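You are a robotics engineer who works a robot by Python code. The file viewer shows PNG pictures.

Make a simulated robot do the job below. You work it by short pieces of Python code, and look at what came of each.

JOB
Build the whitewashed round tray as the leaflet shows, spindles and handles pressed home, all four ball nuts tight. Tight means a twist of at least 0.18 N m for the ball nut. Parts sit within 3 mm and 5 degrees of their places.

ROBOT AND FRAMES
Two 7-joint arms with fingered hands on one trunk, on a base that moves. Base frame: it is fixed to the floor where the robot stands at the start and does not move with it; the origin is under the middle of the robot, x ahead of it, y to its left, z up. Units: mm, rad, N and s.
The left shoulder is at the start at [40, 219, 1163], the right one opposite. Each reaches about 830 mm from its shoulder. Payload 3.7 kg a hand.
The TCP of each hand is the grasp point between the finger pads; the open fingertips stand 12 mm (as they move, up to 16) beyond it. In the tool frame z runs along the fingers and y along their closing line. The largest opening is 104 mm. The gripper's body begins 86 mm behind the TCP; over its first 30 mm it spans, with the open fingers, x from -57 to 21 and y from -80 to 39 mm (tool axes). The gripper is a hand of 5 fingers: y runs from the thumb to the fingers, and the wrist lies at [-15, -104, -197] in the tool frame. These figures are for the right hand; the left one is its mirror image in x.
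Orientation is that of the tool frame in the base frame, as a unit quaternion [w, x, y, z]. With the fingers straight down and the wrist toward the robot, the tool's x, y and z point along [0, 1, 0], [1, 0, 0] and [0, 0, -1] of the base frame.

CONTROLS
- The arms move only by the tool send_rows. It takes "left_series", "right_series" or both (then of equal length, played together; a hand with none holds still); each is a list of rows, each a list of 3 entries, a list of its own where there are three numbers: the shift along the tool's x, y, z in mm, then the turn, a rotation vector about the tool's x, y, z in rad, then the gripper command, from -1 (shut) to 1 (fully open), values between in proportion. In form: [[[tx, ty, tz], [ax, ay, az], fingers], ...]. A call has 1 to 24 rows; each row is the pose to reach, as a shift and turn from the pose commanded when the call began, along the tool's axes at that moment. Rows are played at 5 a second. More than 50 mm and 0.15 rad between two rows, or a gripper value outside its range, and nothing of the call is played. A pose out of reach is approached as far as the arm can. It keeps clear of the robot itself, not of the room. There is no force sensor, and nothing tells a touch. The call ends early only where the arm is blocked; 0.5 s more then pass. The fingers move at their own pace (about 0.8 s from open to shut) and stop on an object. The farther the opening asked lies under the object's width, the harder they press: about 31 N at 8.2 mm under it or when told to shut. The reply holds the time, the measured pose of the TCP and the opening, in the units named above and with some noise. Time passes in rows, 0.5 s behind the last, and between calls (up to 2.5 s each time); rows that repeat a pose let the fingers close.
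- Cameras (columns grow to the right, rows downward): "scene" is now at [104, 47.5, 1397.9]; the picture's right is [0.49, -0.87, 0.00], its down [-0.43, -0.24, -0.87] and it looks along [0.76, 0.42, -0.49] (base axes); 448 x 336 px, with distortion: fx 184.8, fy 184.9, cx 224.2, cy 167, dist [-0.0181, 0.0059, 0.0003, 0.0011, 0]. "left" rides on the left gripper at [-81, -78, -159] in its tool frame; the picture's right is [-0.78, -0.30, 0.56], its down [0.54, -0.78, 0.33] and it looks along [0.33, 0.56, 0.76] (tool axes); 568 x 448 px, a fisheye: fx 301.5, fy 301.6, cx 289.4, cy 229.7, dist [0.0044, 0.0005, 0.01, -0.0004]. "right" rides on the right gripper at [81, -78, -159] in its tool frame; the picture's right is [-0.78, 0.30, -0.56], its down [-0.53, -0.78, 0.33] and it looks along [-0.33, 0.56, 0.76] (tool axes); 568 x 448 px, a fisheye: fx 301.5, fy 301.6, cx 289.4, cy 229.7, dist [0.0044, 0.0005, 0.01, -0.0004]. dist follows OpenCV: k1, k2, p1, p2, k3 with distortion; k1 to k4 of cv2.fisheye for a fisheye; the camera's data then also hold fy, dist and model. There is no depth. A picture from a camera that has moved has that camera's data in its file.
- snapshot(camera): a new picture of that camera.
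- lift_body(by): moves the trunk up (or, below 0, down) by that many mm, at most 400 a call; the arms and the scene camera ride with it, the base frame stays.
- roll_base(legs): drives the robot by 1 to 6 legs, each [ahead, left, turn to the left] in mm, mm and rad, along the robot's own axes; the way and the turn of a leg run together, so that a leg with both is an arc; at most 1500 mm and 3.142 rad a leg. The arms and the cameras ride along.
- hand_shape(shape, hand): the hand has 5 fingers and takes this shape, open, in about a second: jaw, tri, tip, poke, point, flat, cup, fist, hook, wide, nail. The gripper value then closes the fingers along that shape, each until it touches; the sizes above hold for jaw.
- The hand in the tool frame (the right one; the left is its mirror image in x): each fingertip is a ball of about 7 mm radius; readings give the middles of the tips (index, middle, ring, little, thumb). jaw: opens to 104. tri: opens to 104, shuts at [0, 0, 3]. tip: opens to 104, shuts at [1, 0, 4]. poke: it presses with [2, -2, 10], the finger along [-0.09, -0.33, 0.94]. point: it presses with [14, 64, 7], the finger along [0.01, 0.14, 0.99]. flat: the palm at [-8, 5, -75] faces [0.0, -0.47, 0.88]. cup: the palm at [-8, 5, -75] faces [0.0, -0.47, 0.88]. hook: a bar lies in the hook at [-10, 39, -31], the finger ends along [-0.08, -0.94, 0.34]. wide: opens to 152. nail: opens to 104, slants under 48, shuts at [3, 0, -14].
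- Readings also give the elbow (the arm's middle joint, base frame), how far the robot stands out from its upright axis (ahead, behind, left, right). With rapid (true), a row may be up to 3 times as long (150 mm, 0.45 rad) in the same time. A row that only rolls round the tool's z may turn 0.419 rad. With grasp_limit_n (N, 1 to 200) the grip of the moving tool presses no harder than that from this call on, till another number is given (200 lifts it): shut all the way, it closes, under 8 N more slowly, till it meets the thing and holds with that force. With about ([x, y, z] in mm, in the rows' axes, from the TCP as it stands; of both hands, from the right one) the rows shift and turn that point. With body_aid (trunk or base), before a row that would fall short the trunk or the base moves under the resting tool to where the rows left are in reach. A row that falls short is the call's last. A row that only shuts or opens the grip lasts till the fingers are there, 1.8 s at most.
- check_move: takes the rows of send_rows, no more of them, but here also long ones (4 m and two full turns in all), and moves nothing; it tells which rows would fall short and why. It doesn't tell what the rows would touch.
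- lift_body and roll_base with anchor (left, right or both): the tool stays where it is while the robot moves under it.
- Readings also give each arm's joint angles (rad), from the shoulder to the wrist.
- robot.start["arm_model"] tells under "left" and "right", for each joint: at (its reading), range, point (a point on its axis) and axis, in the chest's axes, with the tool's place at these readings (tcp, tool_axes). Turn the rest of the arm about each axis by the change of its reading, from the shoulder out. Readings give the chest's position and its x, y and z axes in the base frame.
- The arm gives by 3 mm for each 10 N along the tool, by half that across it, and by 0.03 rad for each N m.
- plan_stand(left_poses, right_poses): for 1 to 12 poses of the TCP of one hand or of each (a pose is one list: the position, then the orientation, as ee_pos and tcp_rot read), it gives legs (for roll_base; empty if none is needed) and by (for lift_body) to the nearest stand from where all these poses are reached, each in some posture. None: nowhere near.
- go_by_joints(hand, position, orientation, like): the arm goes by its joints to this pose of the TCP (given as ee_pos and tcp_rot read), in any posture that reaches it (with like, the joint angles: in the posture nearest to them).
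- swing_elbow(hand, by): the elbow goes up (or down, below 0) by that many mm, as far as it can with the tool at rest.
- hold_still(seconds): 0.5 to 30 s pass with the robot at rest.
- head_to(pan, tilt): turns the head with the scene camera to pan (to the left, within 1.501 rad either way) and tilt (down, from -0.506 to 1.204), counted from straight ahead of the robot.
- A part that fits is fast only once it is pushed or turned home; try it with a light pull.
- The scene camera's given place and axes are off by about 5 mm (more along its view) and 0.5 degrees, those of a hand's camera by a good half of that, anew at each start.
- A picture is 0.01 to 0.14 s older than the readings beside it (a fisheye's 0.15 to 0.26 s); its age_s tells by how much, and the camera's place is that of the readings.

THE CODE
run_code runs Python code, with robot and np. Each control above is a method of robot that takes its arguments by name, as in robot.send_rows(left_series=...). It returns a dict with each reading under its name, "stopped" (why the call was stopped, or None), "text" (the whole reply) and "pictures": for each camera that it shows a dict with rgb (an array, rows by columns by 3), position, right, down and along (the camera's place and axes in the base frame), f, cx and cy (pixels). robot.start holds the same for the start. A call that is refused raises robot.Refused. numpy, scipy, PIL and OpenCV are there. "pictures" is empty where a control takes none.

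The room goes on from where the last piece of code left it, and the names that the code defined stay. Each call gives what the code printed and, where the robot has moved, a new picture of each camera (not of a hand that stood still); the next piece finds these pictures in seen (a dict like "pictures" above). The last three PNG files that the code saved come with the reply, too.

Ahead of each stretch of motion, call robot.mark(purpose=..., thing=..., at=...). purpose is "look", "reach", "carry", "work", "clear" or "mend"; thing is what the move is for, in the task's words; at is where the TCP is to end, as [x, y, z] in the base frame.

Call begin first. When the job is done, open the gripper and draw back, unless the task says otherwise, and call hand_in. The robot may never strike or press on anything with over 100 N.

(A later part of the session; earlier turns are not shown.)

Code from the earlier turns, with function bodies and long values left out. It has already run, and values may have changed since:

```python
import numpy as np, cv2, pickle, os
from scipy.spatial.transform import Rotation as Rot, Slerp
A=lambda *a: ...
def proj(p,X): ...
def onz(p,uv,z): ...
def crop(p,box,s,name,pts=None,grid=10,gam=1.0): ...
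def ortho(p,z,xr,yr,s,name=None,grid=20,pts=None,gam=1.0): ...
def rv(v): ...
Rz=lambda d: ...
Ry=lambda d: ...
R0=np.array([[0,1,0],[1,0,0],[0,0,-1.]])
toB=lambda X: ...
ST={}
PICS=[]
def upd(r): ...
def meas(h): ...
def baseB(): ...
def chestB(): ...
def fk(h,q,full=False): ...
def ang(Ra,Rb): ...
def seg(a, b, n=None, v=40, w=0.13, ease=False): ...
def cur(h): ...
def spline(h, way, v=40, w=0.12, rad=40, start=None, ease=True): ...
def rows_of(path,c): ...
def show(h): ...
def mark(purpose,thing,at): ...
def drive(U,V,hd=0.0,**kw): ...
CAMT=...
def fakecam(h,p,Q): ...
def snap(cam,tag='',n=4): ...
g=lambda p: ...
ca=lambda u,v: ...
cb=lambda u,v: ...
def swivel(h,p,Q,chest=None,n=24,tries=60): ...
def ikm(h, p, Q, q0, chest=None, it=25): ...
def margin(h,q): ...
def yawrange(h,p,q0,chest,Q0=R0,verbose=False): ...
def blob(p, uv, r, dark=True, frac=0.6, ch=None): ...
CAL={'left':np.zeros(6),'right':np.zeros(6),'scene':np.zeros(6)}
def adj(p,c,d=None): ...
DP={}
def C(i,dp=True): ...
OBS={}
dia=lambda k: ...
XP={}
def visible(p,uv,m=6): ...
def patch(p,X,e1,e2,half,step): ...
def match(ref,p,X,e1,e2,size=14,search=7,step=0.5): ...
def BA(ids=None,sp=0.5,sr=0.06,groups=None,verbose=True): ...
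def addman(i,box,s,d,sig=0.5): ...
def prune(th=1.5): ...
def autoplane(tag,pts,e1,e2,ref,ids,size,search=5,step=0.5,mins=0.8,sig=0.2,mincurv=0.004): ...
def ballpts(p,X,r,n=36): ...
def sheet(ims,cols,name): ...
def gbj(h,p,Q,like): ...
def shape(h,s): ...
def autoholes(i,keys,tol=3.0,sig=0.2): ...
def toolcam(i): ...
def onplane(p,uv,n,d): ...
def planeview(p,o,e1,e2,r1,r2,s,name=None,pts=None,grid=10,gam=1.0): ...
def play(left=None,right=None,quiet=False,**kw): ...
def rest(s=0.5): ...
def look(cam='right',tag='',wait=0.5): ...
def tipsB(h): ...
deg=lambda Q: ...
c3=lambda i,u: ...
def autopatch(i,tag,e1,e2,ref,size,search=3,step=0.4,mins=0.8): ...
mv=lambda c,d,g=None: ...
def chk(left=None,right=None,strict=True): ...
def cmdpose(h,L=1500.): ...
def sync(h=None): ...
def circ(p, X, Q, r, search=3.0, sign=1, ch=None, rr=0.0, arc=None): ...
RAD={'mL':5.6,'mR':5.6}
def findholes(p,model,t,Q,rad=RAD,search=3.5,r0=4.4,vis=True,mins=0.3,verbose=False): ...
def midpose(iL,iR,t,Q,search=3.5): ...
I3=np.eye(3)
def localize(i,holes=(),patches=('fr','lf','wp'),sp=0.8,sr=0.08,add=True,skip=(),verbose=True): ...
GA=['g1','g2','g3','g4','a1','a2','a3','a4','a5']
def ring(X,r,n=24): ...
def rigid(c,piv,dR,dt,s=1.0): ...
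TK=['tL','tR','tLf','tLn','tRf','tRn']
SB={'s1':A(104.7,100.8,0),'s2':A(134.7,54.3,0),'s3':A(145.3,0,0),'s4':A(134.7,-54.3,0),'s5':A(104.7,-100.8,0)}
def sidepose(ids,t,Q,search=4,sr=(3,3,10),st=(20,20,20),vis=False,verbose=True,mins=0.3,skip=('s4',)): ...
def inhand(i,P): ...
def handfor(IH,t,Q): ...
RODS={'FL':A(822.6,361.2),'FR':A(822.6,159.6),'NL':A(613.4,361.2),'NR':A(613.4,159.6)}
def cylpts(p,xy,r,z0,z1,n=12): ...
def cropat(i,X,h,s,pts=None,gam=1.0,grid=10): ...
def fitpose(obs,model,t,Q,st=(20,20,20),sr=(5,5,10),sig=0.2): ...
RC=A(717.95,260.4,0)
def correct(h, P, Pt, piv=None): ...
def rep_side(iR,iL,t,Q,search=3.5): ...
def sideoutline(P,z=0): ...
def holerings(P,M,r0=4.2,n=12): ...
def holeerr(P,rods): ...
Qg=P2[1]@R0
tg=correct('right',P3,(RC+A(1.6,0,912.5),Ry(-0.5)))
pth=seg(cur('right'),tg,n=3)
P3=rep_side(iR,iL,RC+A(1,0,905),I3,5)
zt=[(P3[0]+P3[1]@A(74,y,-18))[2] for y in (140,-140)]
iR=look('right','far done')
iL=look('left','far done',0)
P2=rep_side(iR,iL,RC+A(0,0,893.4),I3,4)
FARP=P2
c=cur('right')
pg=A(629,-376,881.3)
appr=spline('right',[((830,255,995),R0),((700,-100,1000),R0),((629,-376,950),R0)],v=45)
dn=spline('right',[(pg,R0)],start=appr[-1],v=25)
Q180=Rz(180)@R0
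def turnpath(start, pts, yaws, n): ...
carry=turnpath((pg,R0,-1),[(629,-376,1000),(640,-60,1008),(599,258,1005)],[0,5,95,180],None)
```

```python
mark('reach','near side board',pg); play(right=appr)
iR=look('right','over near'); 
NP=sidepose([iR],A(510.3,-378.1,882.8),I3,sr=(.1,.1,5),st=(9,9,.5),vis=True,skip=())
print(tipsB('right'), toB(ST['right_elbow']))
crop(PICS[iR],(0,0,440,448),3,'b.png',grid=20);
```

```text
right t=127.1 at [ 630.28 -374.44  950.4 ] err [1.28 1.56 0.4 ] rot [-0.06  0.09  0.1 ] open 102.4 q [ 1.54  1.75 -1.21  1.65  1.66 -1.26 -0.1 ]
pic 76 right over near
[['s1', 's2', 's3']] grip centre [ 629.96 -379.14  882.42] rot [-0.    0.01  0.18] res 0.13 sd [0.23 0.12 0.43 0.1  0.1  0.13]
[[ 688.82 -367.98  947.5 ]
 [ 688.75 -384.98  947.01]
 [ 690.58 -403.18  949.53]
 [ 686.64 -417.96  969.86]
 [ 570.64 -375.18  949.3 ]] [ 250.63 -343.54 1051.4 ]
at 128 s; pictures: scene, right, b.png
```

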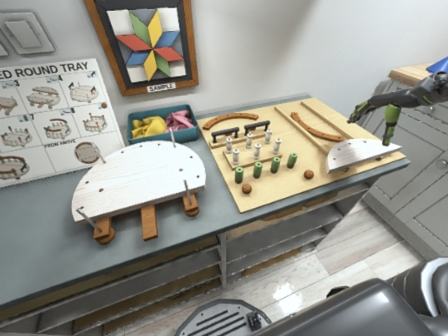

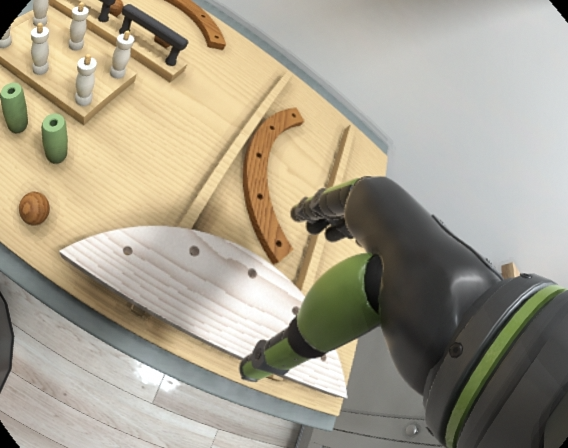

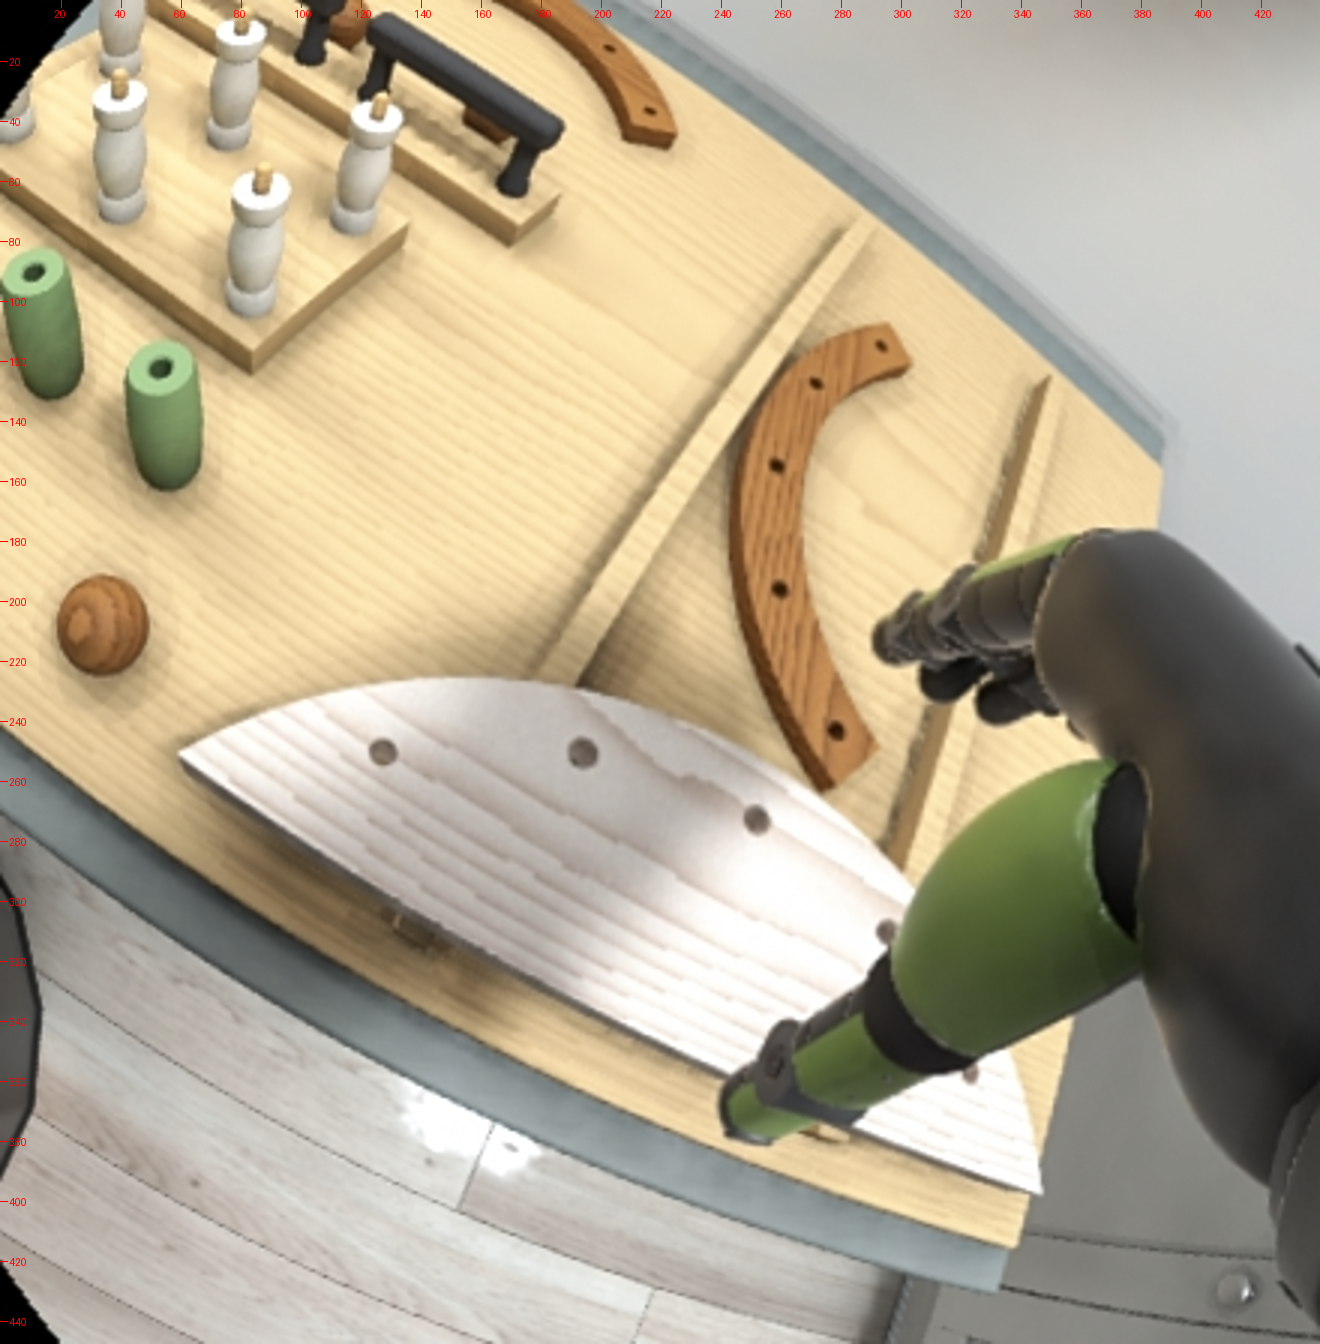

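```python
pg=A(628.8,-378.3,880.8)
pth=spline('right',[(pg+A(0,0,35),R0),(pg,R0)],v=30); pth+=[(pg,R0,-1.0)]
chk(right=pth); mark('reach','near side board',pg); play(right=pth)
c=cur('right'); mark('carry','near side board',c[0]+A(0,0,35)); play(right=[mv(c,(0,0,5)),mv(c,(0,0,18)),mv(c,(0,0,35))])
i2=look(tag='near lifted'); print(ST['right_opening'],ST['right_fingertips'])
SP=sidepose([i2],NP[0]+A(0,0,35),I3,6); IH=inhand(i2,SP); print(IH[0]+IH[1]@A(118.7,0,0))
ph,Qh=handfor(IH,RC+A(0,0,1000),Rz(180)); print(ph,deg(Qh@Q180.T))
carry=turnpath(cur('right'),[(629,-370,1003),(640,-60,1008),ph],[0,5,95,180],None)
dR=Rot.from_matrix(Qh@carry[-1][1].T).as_rotvec(); n=len(carry)
carry=[(p,rv(dR*max(0,(k+1-n+8)/8))@Q,g) for k,(p,Q,g) in enumerate(carry)]
chk(right=carry[::2]+[carry[-1],mv(carry[-1],(0,0,-100))])
```

```text
right t=129.9 at [ 628.99 -376.95  881.4 ] err [0.19 1.35 0.6 ] rot [-0.06  0.09  0.1 ] open 84.9 q [ 1.45  1.8  -1.37  1.7   1.68 -1.01 -0.13]
right t=131.0 at [ 628.6  -377.12  916.5 ] err [-0.2   1.18  0.7 ] rot [-0.09 -0.06 -0.06] open 85.0 q [ 1.48  1.78 -1.27  1.68  1.68 -1.13 -0.12]
pic 77 right near lifted
85.4 [[6.4, 48.2, 3.7], [-11.1, 49.6, 3.9], [-25.8, 47.5, -0.5], [-41.7, 41.4, -12.0], [0.3, -47.6, 3.2]]
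[['s1', 's2', 's3', 's5']] grip centre [ 630.14 -379.26  915.84] rot [-1.62 -1.05 -1.67] res 0.88 sd [0.23 0.13 0.46 0.42 0.6  0.19]
[-2.33  1.46  0.56]
[ 600.77  258.13 1000.65] [-1.59 -0.89  1.76]
check: right hand would fall short: row 14, 15, 16 (row 14: the arm would meet the robot's body; short by 10.0 mm and 1.414 rad; another posture of the arm reaches the last pose; with body_aid the robot looks for a place from which the rows are in reach)
Traceback (most recent call last):
  File "code56", line 12, in <module>
    chk(right=carry[::2]+[carry[-1],mv(carry[-1],(0,0,-100))])
    ~~~^^^^^^^^^^^^^^^^^^^^^^^^^^^^^^^^^^^^^^^^^^^^^^^^^^^^^^^
  File "code31", line 10, in chk
    if strict and not ok: raise RuntimeError('not in reach')
                          ^^^^^^^^^^^^^^^^^^^^^^^^^^^^^^^^^^
RuntimeError: not in reach
at 131 s; pictures: scene, right
```

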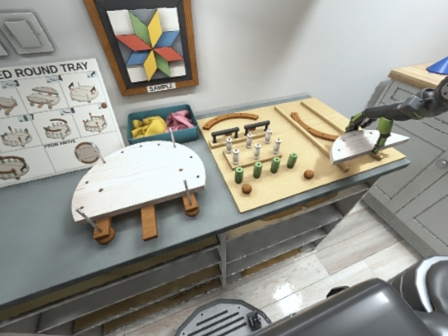

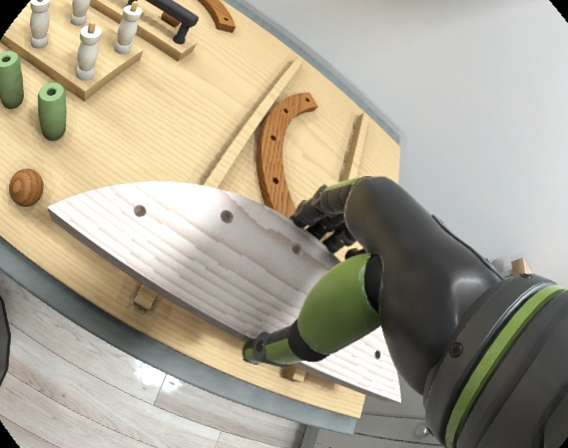

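```python
def rows_of(path,c):
    p0,Q0=c; out=[]; last=np.zeros(3)
    for p,Q,g in path:
        r=Rot.from_matrix(Q0.T@Q).as_rotvec(); a=np.linalg.norm(r)
        if a>1e-6:
            cand=[r+r/a*2*np.pi*k for k in (0,-1,1)]; r=min(cand,key=lambda x:np.linalg.norm(x-last))
        last=r; out.append([[float(x) for x in Q0.T@(p-p0)],[float(x) for x in r],float(np.clip(g,-1,1))])
    return out
chk(right=carry[::2]+[carry[-1],mv(carry[-1],(0,0,-100))],strict=False)
print(len(carry))
```

```text
check: every row is in reach
27
at 131 s; pictures: scene
```

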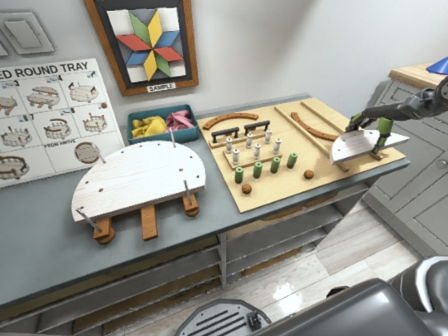

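```python
carry=turnpath(cur('right'),[(629,-372,1000),(640,-60,1008),ph+A(0,0,2)],[0,12,97,174],24)
print(max(ang(a[1],b[1]) for a,b in zip(carry,carry[1:])),max(np.linalg.norm(a[0]-b[0]) for a,b in zip(carry,carry[1:])),[round(x[0][2]) for x in carry[:6]],[round(x[0][1]) for x in carry[:6]])
chk(right=carry); mark('carry','near side board',ph); play(right=carry)
iR=look('right','near over rods'); iL=look('left','near over rods',0)
t,Q=PICS[iR]['tcp']; P0=(t+Q@IH[0],Q@IH[1])
TK2=TK+['F2','F3','F4']
def rep_side(iR,iL,t,Q,search=3.5):
    localize(iR,TK2,patches=('lf','wp'),verbose=False) ; localize(iL,GA+TK2,patches=('lf','wp'),verbose=False); print(DP.get(iR),DP.get(iL))
    P1=sidepose([iR],t,Q,search=search); P2=sidepose([iR,iL],*P1,search=2.0)
    for P in (P1,P2): print('bottom holes',[P[0]+P[1]@(SB[k]-A(0,0,18)) for k in ('s1','s5')],deg(P[1]@Rz(180)) if P[1][0,0]<0 else deg(P[1]))
    return P2
P2=rep_side(iR,iL,*P0,5)
```

```text
0.13429485495271984 39.31607276275722 [937, 976, 997, 1001, 1002, 1003] [-377, -371, -355, -328, -300, -272]
right t=138.0 at [ 601.65  257.81 1002.3 ] err [ 0.88 -0.32 -0.35] rot [ 0.14  0.22 -0.3 ] open 85.5 q [ 1.8  -0.02 -1.37  1.19  2.4  -1.9  -1.58]
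pic 78 right near over rods
pic 79 left near over rods
no features
None [ 0.38  0.16  0.35 -0.06 -0.11 -0.02]
Traceback (most recent call last):
  File "code58", line 13, in <module>
    P2=rep_side(iR,iL,*P0,5)
  File "code58", line 10, in rep_side
    P1=sidepose([iR],t,Q,search=search); P2=sidepose([iR,iL],*P1,search=2.0)
  File "code44", line 5, in sidepose
    t2,Q2,e,sd=fitpose(obs,M,t+Q@piv,Q,st=st,sr=sr)
               ~~~~~~~^^^^^^^^^^^^^^^^^^^^^^^^^^^^^
  File "code46", line 15, in fitpose
    return t+s.x[:3],rv(np.radians(s.x[3:]))@Q,e.max(),sd
                                               ~~~~~^^
ValueError: zero-size array to reduction operation maximum which has no identity
at 139 s; pictures: scene, right
```

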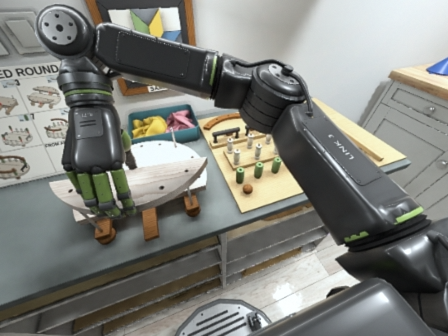

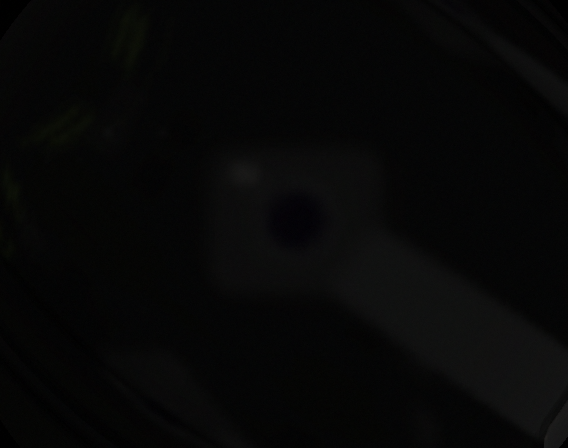

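```python
def camclear(h,q,chest):
    x,Q,P,Ax=fk(h,q,True); cp=x+Q@CAMT[h][0]; a,b=P[3],P[5]; s=np.clip((cp-a)@(b-a)/((b-a)@(b-a)),0,1); return np.linalg.norm(cp-(a+s*(b-a)))
print(toB(ST['right_elbow']),camclear('right',A(ST['right_joint angles']),chestB()),chestB()[0])
for dz in (0,100,180):
    ch=(chestB()[0]+A(0,0,dz),chestB()[1]); print('trunk',dz)
    last=None
    for e,q,m in swivel('right',A(600,258,987),Q180,ch,tries=70):
        if q[5]<0 and q[0]>0 and (last is None or e[2]-last>15): print(e.round(),q,round(m,2),round(camclear('right',q,ch))); last=e[2]
crop(PICS[iL],(380,0,568,260),6,'a.png');
```

```text
[ 596.76   -0.49 1121.9 ] 10.355451435846183 [ 252.95  194.36 1044.3 ]
trunk 0
[ 599.   10. 1109.] [ 1.76 -0.06 -1.36  1.18  2.34 -1.96 -1.66] 0.05 16
[ 593.    6. 1136.] [ 1.86 -0.04 -1.51  1.18  2.47 -1.89 -1.75] 0.12 25
trunk 100
[ 604.    7. 1111.] [ 1.44 -0.05 -1.26  1.28  2.02 -1.96 -1.64] 0.05 15
[ 605.   -3. 1181.] [ 1.69 -0.02 -1.6   1.28  2.32 -1.74 -1.79] 0.27 38
[ 603.   -2. 1197.] [ 1.74 -0.02 -1.68  1.28  2.39 -1.7  -1.84] 0.31 43
[ 599.    1. 1216.] [ 1.81 -0.03 -1.78  1.28  2.48 -1.65 -1.89] 0.36 50
[ 590.    9. 1244.] [ 1.91 -0.06 -1.92  1.28  2.61 -1.58 -1.99] 0.25 59
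trunk 180
[ 590.    9. 1127.] [ 1.23 -0.06 -1.23  1.28  1.79 -1.96 -1.71] 0.05 23
[ 595.    4. 1142.] [ 1.29 -0.04 -1.31  1.28  1.87 -1.9  -1.73] 0.11 26
[ 603.   10. 1267.] [ 1.73 -0.06 -1.93  1.28  2.45 -1.5  -1.99] 0.34 65
at 139 s; pictures: a.png
```

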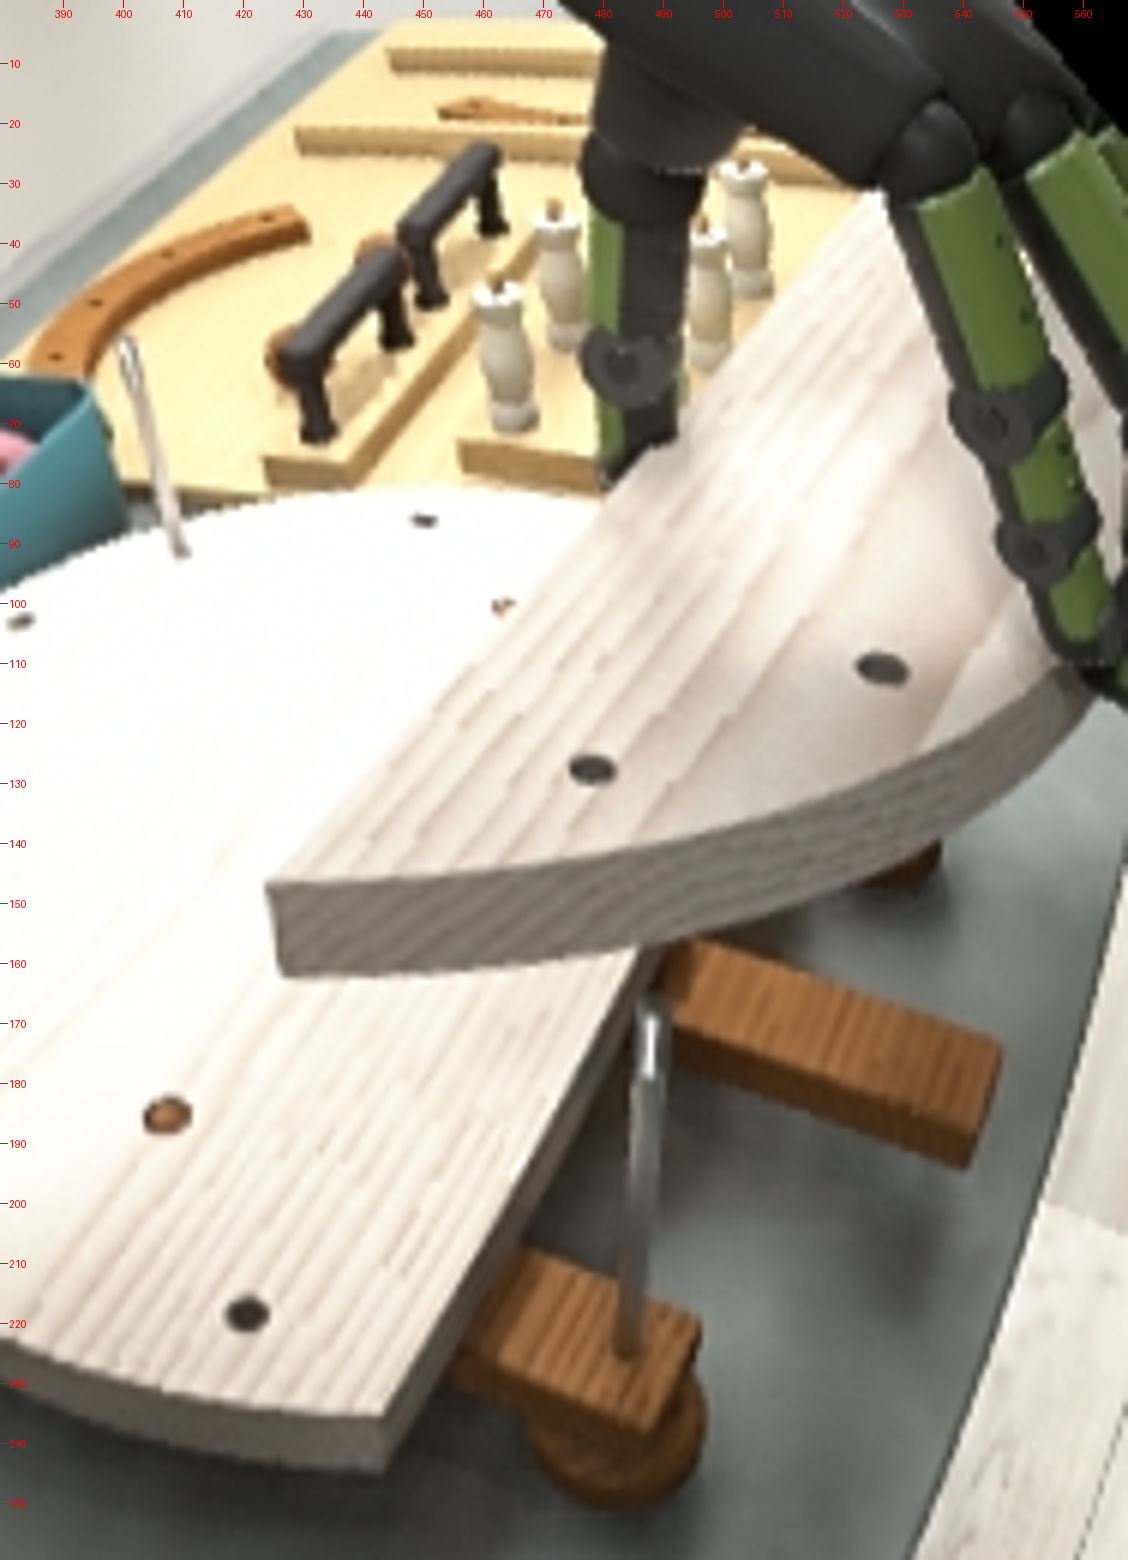

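```python
mark('look','near side board',meas('right')[0])
r=upd(robot.lift_body(by=140,anchor='both')); print(r['stopped'],[l for l in r['text'].split('\n') if ': [' not in l]); sync(); show('right'); show('left')
print(toB(ST['right_elbow']),camclear('right',A(ST['right_joint angles']),chestB()),chestB()[0])
if camclear('right',A(ST['right_joint angles']),chestB())<52:
    r=upd(robot.swing_elbow(hand='right',by=float(1265-ST['right_elbow'][2]))); print(r['stopped']); sync('right'); show('right')
    print(toB(ST['right_elbow']),camclear('right',A(ST['right_joint angles']),chestB()))
iR=look('right','near over rods'); iL=look('left','near over rods',0)
```

```text
None ['clock: 141.2', 'left_opening: 100.3', 'left_shape: jaw', 'right_opening: 85.5', 'right_shape: jaw']
sync left [ 660.92  553.94 1019.34] d [-0.16  0.3   0.02] [ 0. -0.  0.] meas-cmd [ 0.69  0.16 -1.84] [-0.08  0.05  0.11]
sync right [ 600.63  257.56 1003.14] d [-0.14 -0.57  0.49] [0. 0. 0.] meas-cmd [ 0.27  1.08 -0.34] [ 0.13  0.22 -0.3 ]
right t=141.2 at [ 600.9   258.64 1002.8 ] err [ 0.27  1.08 -0.34] rot [ 0.13  0.22 -0.3 ] open 85.5 q [ 1.57  0.03 -1.52  1.33  2.2  -1.7  -1.67]
left t=141.2 at [ 661.62  554.1  1017.5 ] err [ 0.69  0.16 -1.84] rot [-0.08  0.05  0.11] open 100.3 q [-0.7   1.42  0.81  1.95  1.92 -0.96 -0.3 ]
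[ 608.49  -18.49 1185.9 ] 33.95547457177168 [ 253.12  194.51 1185.1 ]
None
sync right [ 600.75  257.6  1002.9 ] d [ 0.12  0.04 -0.24] [-0. -0. -0.] meas-cmd [-0.04  1.11  0.3 ] [0.07 0.31 0.27]
right t=142.3 at [ 600.71  258.71 1003.2 ] err [-0.04  1.11  0.3 ] rot [0.07 0.31 0.27] open 85.5 q [ 1.83 -0.01 -1.88  1.33  2.54 -1.51 -1.88]
[ 602.25   -7.96 1259.8 ] 57.889081280118695
pic 80 right near over rods
pic 81 left near over rods
at 143 s; pictures: scene
```

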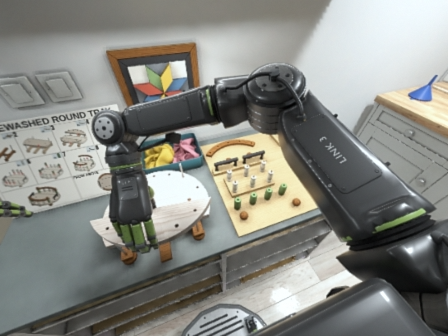

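```python
crop(PICS[iR],(0,0,568,448),3,'b.png',grid=20)
t,Q=PICS[iR]['tcp']; P0=(t+Q@IH[0],Q@IH[1])
P2=rep_side(iR,iL,*P0,5)
print([(k,(OBS[(k,iR)]-proj(C(iR),XP[k])).round(2)) for k in TK2 if (k,iR) in OBS])
```

```text
[-1.11 -3.15  0.51 -0.04  0.03 -0.07] [ 0.5  -0.05  0.13 -0.06 -0.1   0.  ]
[['s1', 's2', 's3', 's5']] grip centre [ 600.41  257.94 1003.39] rot [-1.47 -0.01  0.9 ] res 0.11 sd [0.2  0.09 0.39 0.37 0.53 0.16]
outlier s3 2.2; [['s1', 's2', 's3', 's5'], ['s3', 's4', 's5']] grip centre [ 600.33  257.96 1003.35] rot [-0.03 -0.12  0.04] res 0.2 sd [0.19 0.08 0.38 0.33 0.5  0.15]
bottom holes [array([602.39, 156.28, 984.88]), array([625.59, 356.54, 985.4 ])] [ 0.21  1.04 -6.6 ]
bottom holes [array([602.42, 156.3 , 984.89]), array([625.47, 356.57, 985.36])] [ 0.19  0.91 -6.56]
[('tL', array([0.03, 0.06])), ('tR', array([-0.07,  0.14])), ('tLn', array([-0.05, -0.21])), ('tRf', array([ 0.5 , -0.08])), ('tRn', array([-0.21,  0.26]))]
at 143 s; pictures: b.png
```

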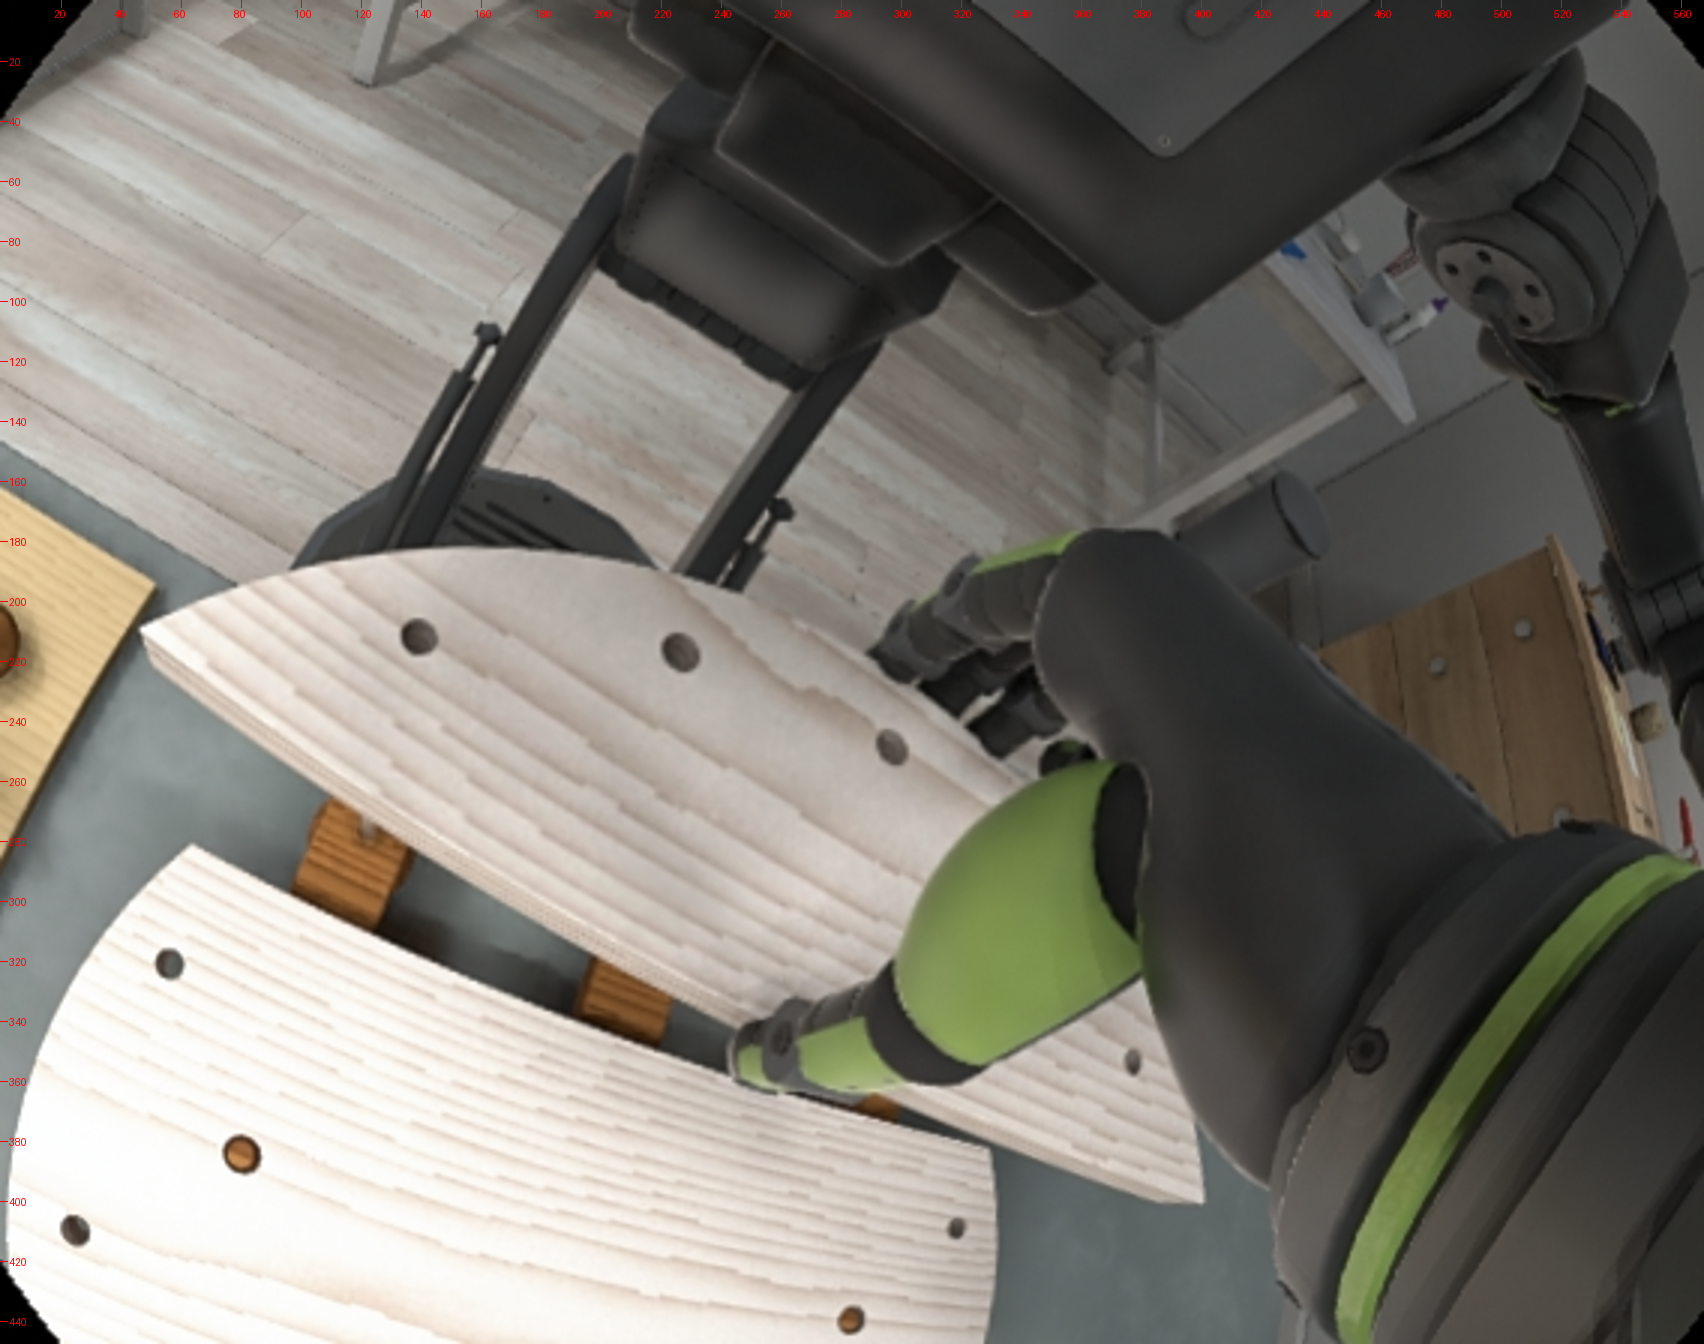

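```python
import pickle
for k in list(OBS):
    if k[1] in (55,57,59,61,63,65,67,69,71,73,79) : del OBS[k]   # repeats of the same left view
before={k:XP[k].copy() for k in TK}
BA(sp=0.7,sr=0.07,verbose=False); prune(1.2); BA(sp=0.7,sr=0.07,verbose=False); print(CAL); print(DP[80])
dm=np.mean([XP[k]-before[k] for k in TK],0); print('map shift',dm)
for k in TK2+['rodFL','rodFR','rodNL','rodNR']: print(k,XP[k])
RC=RC+A(dm[0],dm[1],0); RODS={k:v+dm[:2] for k,v in RODS.items()}; ZT=np.mean([XP[k][2] for k in TK]); ZR=965.5+dm[2]; print(RC,ZT,ZR)
P2=rep_side(iR,iL,P2[0]+dm,P2[1],3)
tg=correct('right',P2,(RC+A(0,0,ZR+21.5),Rz(180))); pth=seg(cur('right'),tg,n=4,ease=True)
chk(right=pth); mark('carry','near side board',tg[0]); play(right=pth)
iR=look('right','near at rods'); iL=look('left','near at rods',0)
P2=rep_side(iR,iL,RC+A(0,0,ZR+21.5),Rz(180)); print(holeerr(P2,('NR','NL')))
```

```text
drop x3 12 1.3; drop mR2 28 1.5; {'left': array([-1.8 , -0.04,  4.65,  0.43, -0.01,  0.24]), 'right': array([ 1.01,  1.81, -5.78,  0.19,  0.14,  0.09]), 'scene': array([-1.93, -0.69,  0.28,  0.1 , -0.29,  0.03])}
[-0.17 -0.46  0.92 -0.    0.   -0.03]
map shift [0.67 1.3  0.71]
tL [719.04 362.97 894.14]
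tR [718.72 161.55 894.38]
tLf [759.22 400.33 894.48]
tLn [678.96 400.41 894.25]
tRf [758.91 123.93 894.14]
tRn [678.5  124.33 894.32]
F2 [852.74 314.39 893.61]
F3 [863.24 260.07 893.47]
F4 [852.54 205.79 893.54]
rodFL [823.12 362.21 964.97]
rodFR [823.06 160.66 965.89]
rodNL [614.12 362.42 966.84]
rodNR [614.03 161.04 966.2 ]
[718.62 261.7    0.  ] 894.2837561414336 966.2088689401586
[-0.17 -0.44  1.01 -0.01  0.   -0.03] [ 0.28  0.05  0.29 -0.04 -0.08 -0.  ]
[['s1', 's2', 's3', 's5']] grip centre [ 601.12  259.26 1004.15] rot [ 0.02  0.12 -0.03] res 0.11 sd [0.2  0.09 0.39 0.37 0.53 0.16]
outlier s1 3.1; outlier s3 2.1; [['s1', 's2', 's3', 's5'], ['s1', 's3', 's4', 's5']] grip centre [ 600.99  259.29 1004.09] rot [-0.03 -0.2   0.07] res 0.3 sd [0.2  0.08 0.4  0.35 0.52 0.16]
bottom holes [array([603.12, 157.6 , 985.65]), array([626.29, 357.86, 986.14])] [ 0.2   1.04 -6.6 ]
bottom holes [array([603.18, 157.62, 985.66]), array([626.11, 357.91, 986.12])] [ 0.18  0.83 -6.53]
right t=144.7 at [599.71 261.13 986.8 ] err [-0.18  1.13  0.28] rot [-0.2  -0.09 -0.09] open 85.0 q [ 1.73 -0.03 -1.79  1.31  2.39 -1.59 -1.89]
pic 82 right near at rods
pic 83 left near at rods
[ 0.02 -1.99  0.85 -0.02 -0.   -0.01] [ 0.3   0.12  0.48 -0.04 -0.09 -0.  ]
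[['s1', 's2', 's3', 's5']] grip centre [600.32 261.41 987.4 ] rot [-0.73 -0.24  0.26] res 0.15 sd [0.21 0.09 0.42 0.33 0.58 0.17]
[['s1', 's2', 's3', 's5'], ['s1', 's2', 's4', 's5']] grip centre [600.33 261.45 987.71] rot [-0.35 -0.85  0.24] res 0.81 sd [0.11 0.07 0.19 0.14 0.39 0.09]
bottom holes [array([614.85, 160.45, 970.74]), array([613.94, 362.03, 968.18])] [-0.73 -0.24  0.26]
bottom holes [array([615.53, 160.46, 971.89]), array([613.81, 362.01, 968.09])] [-1.08 -1.1   0.5 ]
[array([ 1.45, -0.45]), array([-0.26, -0.49])]
at 145 s; pictures: scene, right
```

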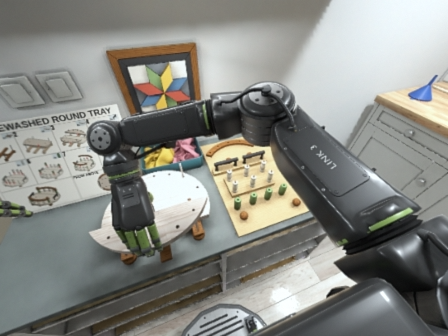

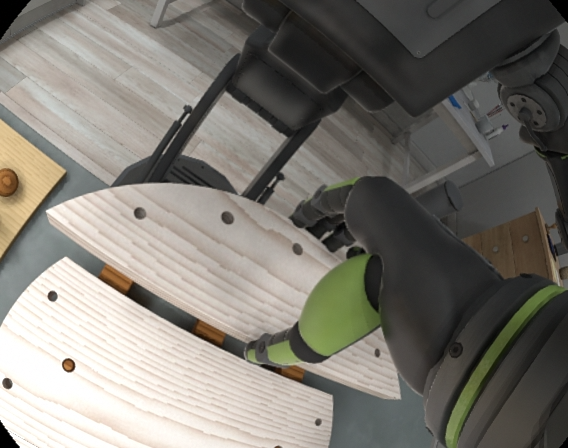

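```python
for k in ('F1','F2','F3','F4','F5'): XP[k]=FARP[0]+FARP[1]@SB['s'+k[1]]+dm; XP[k][2]=ZT
LSKIP=('s1','s2','s3')
def sidepose(ids,t,Q,search=4,sr=(3,3,10),st=(20,20,20),vis=False,verbose=True,mins=0.3,skip=('s4',)):
    obs=[(C(j),findholes(C(j),{k:x for k,x in SB.items() if k not in (skip if PICS[j]['cam']=='right' else LSKIP)},t,Q,search=search,vis=vis,mins=mins)) for j in ids]
    piv=A(118.7,0,0); M={k:x-piv for k,x in SB.items()}
    t2,Q2,e,sd=fitpose(obs,M,t+Q@piv,Q,st=st,sr=sr)
    if verbose: print([list(o[1]) for o in obs],'grip centre',t2,'res',round(e,2))
    return t2-Q2@piv,Q2
P2=rep_side(iR,iL,RC+A(0,0,ZR+21.5),Rz(180)); print(holeerr(P2,('NR','NL')))
zc=(P2[0]+P2[1]@A(104.7,0,0))[2]
tg=correct('right',P2,(RC+A(0,0,zc),Rz(180)))
mark('carry','near side board',tg[0]+A(0,0,-13))
pth=[mv(tg,(0,0,0)),mv(tg,(0,0,-3)),mv(tg,(0,0,-8)),mv(tg,(0,0,-13))]; chk(right=pth); play(right=pth)
iR=look('right','near on rods'); iL=look('left','near on rods',0)
P2=rep_side(iR,iL,RC+A(0,0,zc-13),Rz(180),6); print(holeerr(P2,('NR','NL')))
```

```text
[ 0.02 -1.99  0.85 -0.02 -0.   -0.01] [ 0.37  0.02  0.21 -0.04 -0.12  0.01]
[['s1', 's2', 's3', 's5']] grip centre [600.32 261.41 987.4 ] res 0.15
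[['s1', 's2', 's3', 's5'], ['s4', 's5']] grip centre [600.22 261.46 987.33] res 0.27
bottom holes [array([614.85, 160.45, 970.74]), array([613.94, 362.03, 968.18])] [-0.73 -0.24  0.26]
bottom holes [array([614.97, 160.5 , 970.91]), array([613.78, 362.08, 967.99])] [-0.83 -0.49  0.34]
[array([ 0.9, -0.4]), array([-0.3 , -0.43])]
right t=146.3 at [599.31 260.64 973.4 ] err [-0.27  0.38 -0.22] rot [-0.09  0.07  0.01] open 84.8 q [ 1.7  -0.02 -1.79  1.32  2.37 -1.57 -1.9 ]
pic 84 right near on rods
pic 85 left near on rods
[-0.72 -0.58  0.08 -0.02  0.02 -0.06] [ 0.24 -0.01  0.27 -0.03 -0.12 -0.  ]
[['s1', 's2', 's3', 's5']] grip centre [599.63 261.42 974.82] res 0.12
[['s1', 's2', 's3', 's5'], ['s4', 's5']] grip centre [599.59 261.43 974.69] res 0.15
bottom holes [array([613.26, 160.48, 957.35]), array([614.03, 362.08, 956.32])] [-0.29 -0.05 -0.22]
bottom holes [array([613.08, 160.5 , 957.01]), array([614.1 , 362.1 , 956.37])] [-0.18  0.   -0.29]
[array([-0.99, -0.41]), array([ 0.02, -0.41])]
at 147 s; pictures: scene, right
```

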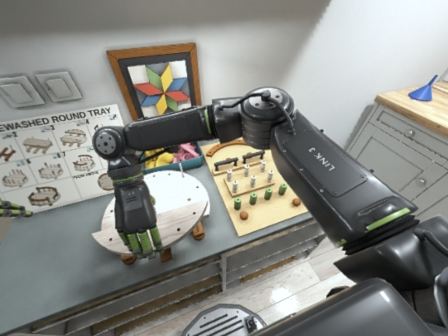

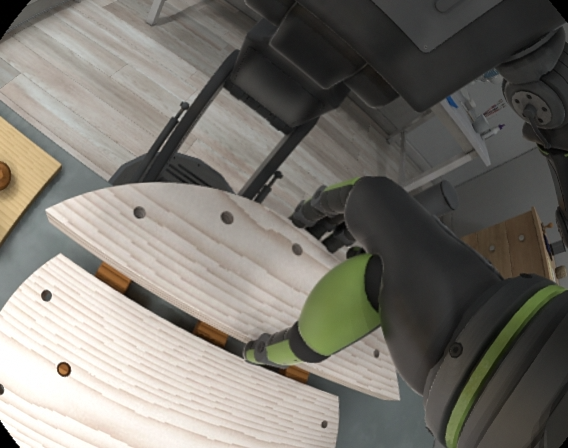

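```python
c=cur('right'); a=mv(c,(-1.2,0.3,918-c[0][2])); b=mv(c,(-1.8,0.3,911-c[0][2])); d=mv(c,(-1.6,0.3,906.3-c[0][2]))
pth=seg(c,a,n=5,ease=True)+[b,d]; chk(right=pth); mark('carry','near side board',d[0]); play(right=pth)
iR=look('right','near low'); iL=look('left','near low',0)
P3=rep_side(iR,iL,RC+A(-1,0,907.5),Rz(180),5); zt=[(P3[0]+P3[1]@A(74,y,-18))[2] for y in (140,-140)]; print(zt)
assert max(zt)<ZT-1.5
c=cur('right'); mark('clear','near side board',c[0]+A(0,0,25))
play(right=[mv(c,(0,0,0),0.85),mv(c,(1,0,2),1),mv(c,(1,0,25),1)])
iR=look('right','near done'); iL=look('left','near done',0)
P2=rep_side(iR,iL,RC+A(0,0,ZT),Rz(180),4)
```

```text
right t=148.6 at [598.   259.75 906.  ] err [ 0.02 -0.81 -0.3 ] rot [0.07 0.04 0.01] open 84.7 q [ 1.51 -0.02 -1.76  1.29  2.18 -1.55 -1.9 ]
pic 86 right near low
pic 87 left near low
[ 1.05 -1.29  0.76 -0.01 -0.02 -0.02] [ 0.3  -0.06  0.32 -0.04 -0.12 -0.  ]
[['s1', 's2', 's3', 's5']] grip centre [599.16 261.31 907.23] res 0.13
[['s1', 's2', 's3', 's5'], ['s4', 's5']] grip centre [599.17 261.3  907.26] res 0.12
bottom holes [array([612.43, 160.62, 888.07]), array([614.15, 362.2 , 890.59])] [ 0.71 -0.43 -0.49]
bottom holes [array([612.44, 160.62, 888.08]), array([614.15, 362.19, 890.64])] [ 0.73 -0.4  -0.49]
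[np.float64(887.7911855153161), np.float64(891.35607494619)]
right t=150.8 at [598.09 261.64 931.5 ] err [-0.9   1.09  0.2 ] rot [ 0.07  0.05 -0.09] open 97.6 q [ 1.54 -0.02 -1.72  1.3   2.2  -1.59 -1.88]
pic 88 right near done
pic 89 left near done
[-0.44 -0.02  0.67  0.02  0.01 -0.04] [-0.04 -0.03  0.36 -0.03 -0.11  0.01]
[['s1', 's2', 's3', 's5']] grip centre [600.03 261.28 893.41] res 0.03
[['s1', 's2', 's3', 's5'], ['s4', 's5']] grip centre [600.05 261.29 893.4 ] res 0.09
bottom holes [array([612.97, 160.62, 873.9 ]), array([614.68, 362.19, 876.61])] [ 0.77  0.65 -0.48]
bottom holes [array([612.97, 160.63, 873.89]), array([614.73, 362.2 , 876.6 ])] [ 0.77  0.63 -0.5 ]
at 156 s; pictures: scene, right
```

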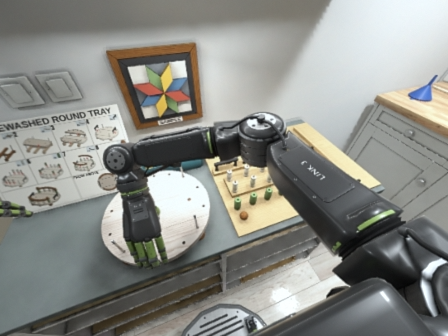

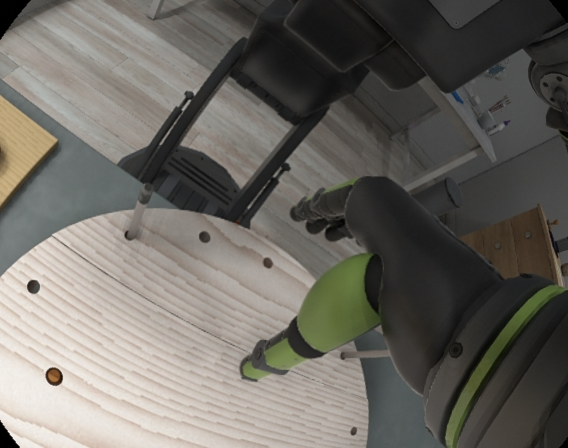

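```python
NEARP=P2
for k in ('N2','N3','N4'):
    c=circ(C(iR),P2[0]+P2[1]@SB['s'+k[1]]+A(0,0,0),I3,4.2,2); XP[k]=onz(C(iR),c['uv'],ZT) if c else P2[0]+P2[1]@SB['s'+k[1]]; RAD[k]=4.2; print(k,XP[k])
for i in (50,53,76,77): localize(i,GA,patches=('wp',)) if i in (76,77) else None
a=planeview(C(76),(841,0,0),(0,-1,0),(0,0,-1),(70,200),(-915,-840),7,grid=5)
b=planeview(C(17),(841,0,0),(0,-1,0),(0,0,-1),(70,200),(-915,-840),7,grid=5)
c=ortho(C(14),897,(815,865),(-200,50),7,grid=5); d=ortho(C(14),860,(815,865),(-200,50),7,grid=5)
sheet([a,b],2,'a.png'); sheet([c,d],1,'b.png')
crop(PICS[89],(330,60,560,290),6,'c.png');
```

```text
N2 [584.24 206.91 894.28]
N3 [573.74 261.27 894.28]
N4 [586.65 314.59 894.28]
loc 76 4 med 0.12 max 0.30 [-0.69  1.15  0.61  0.04  0.03 -0.01] ['g3', 'g4', 'a4', 'a5']
loc 77 2 med 0.13 max 0.15 [0.13 0.75 0.07 0.02 0.02 0.02] ['g4', 'a5']
at 156 s; pictures: a.png, b.png, c.png
```

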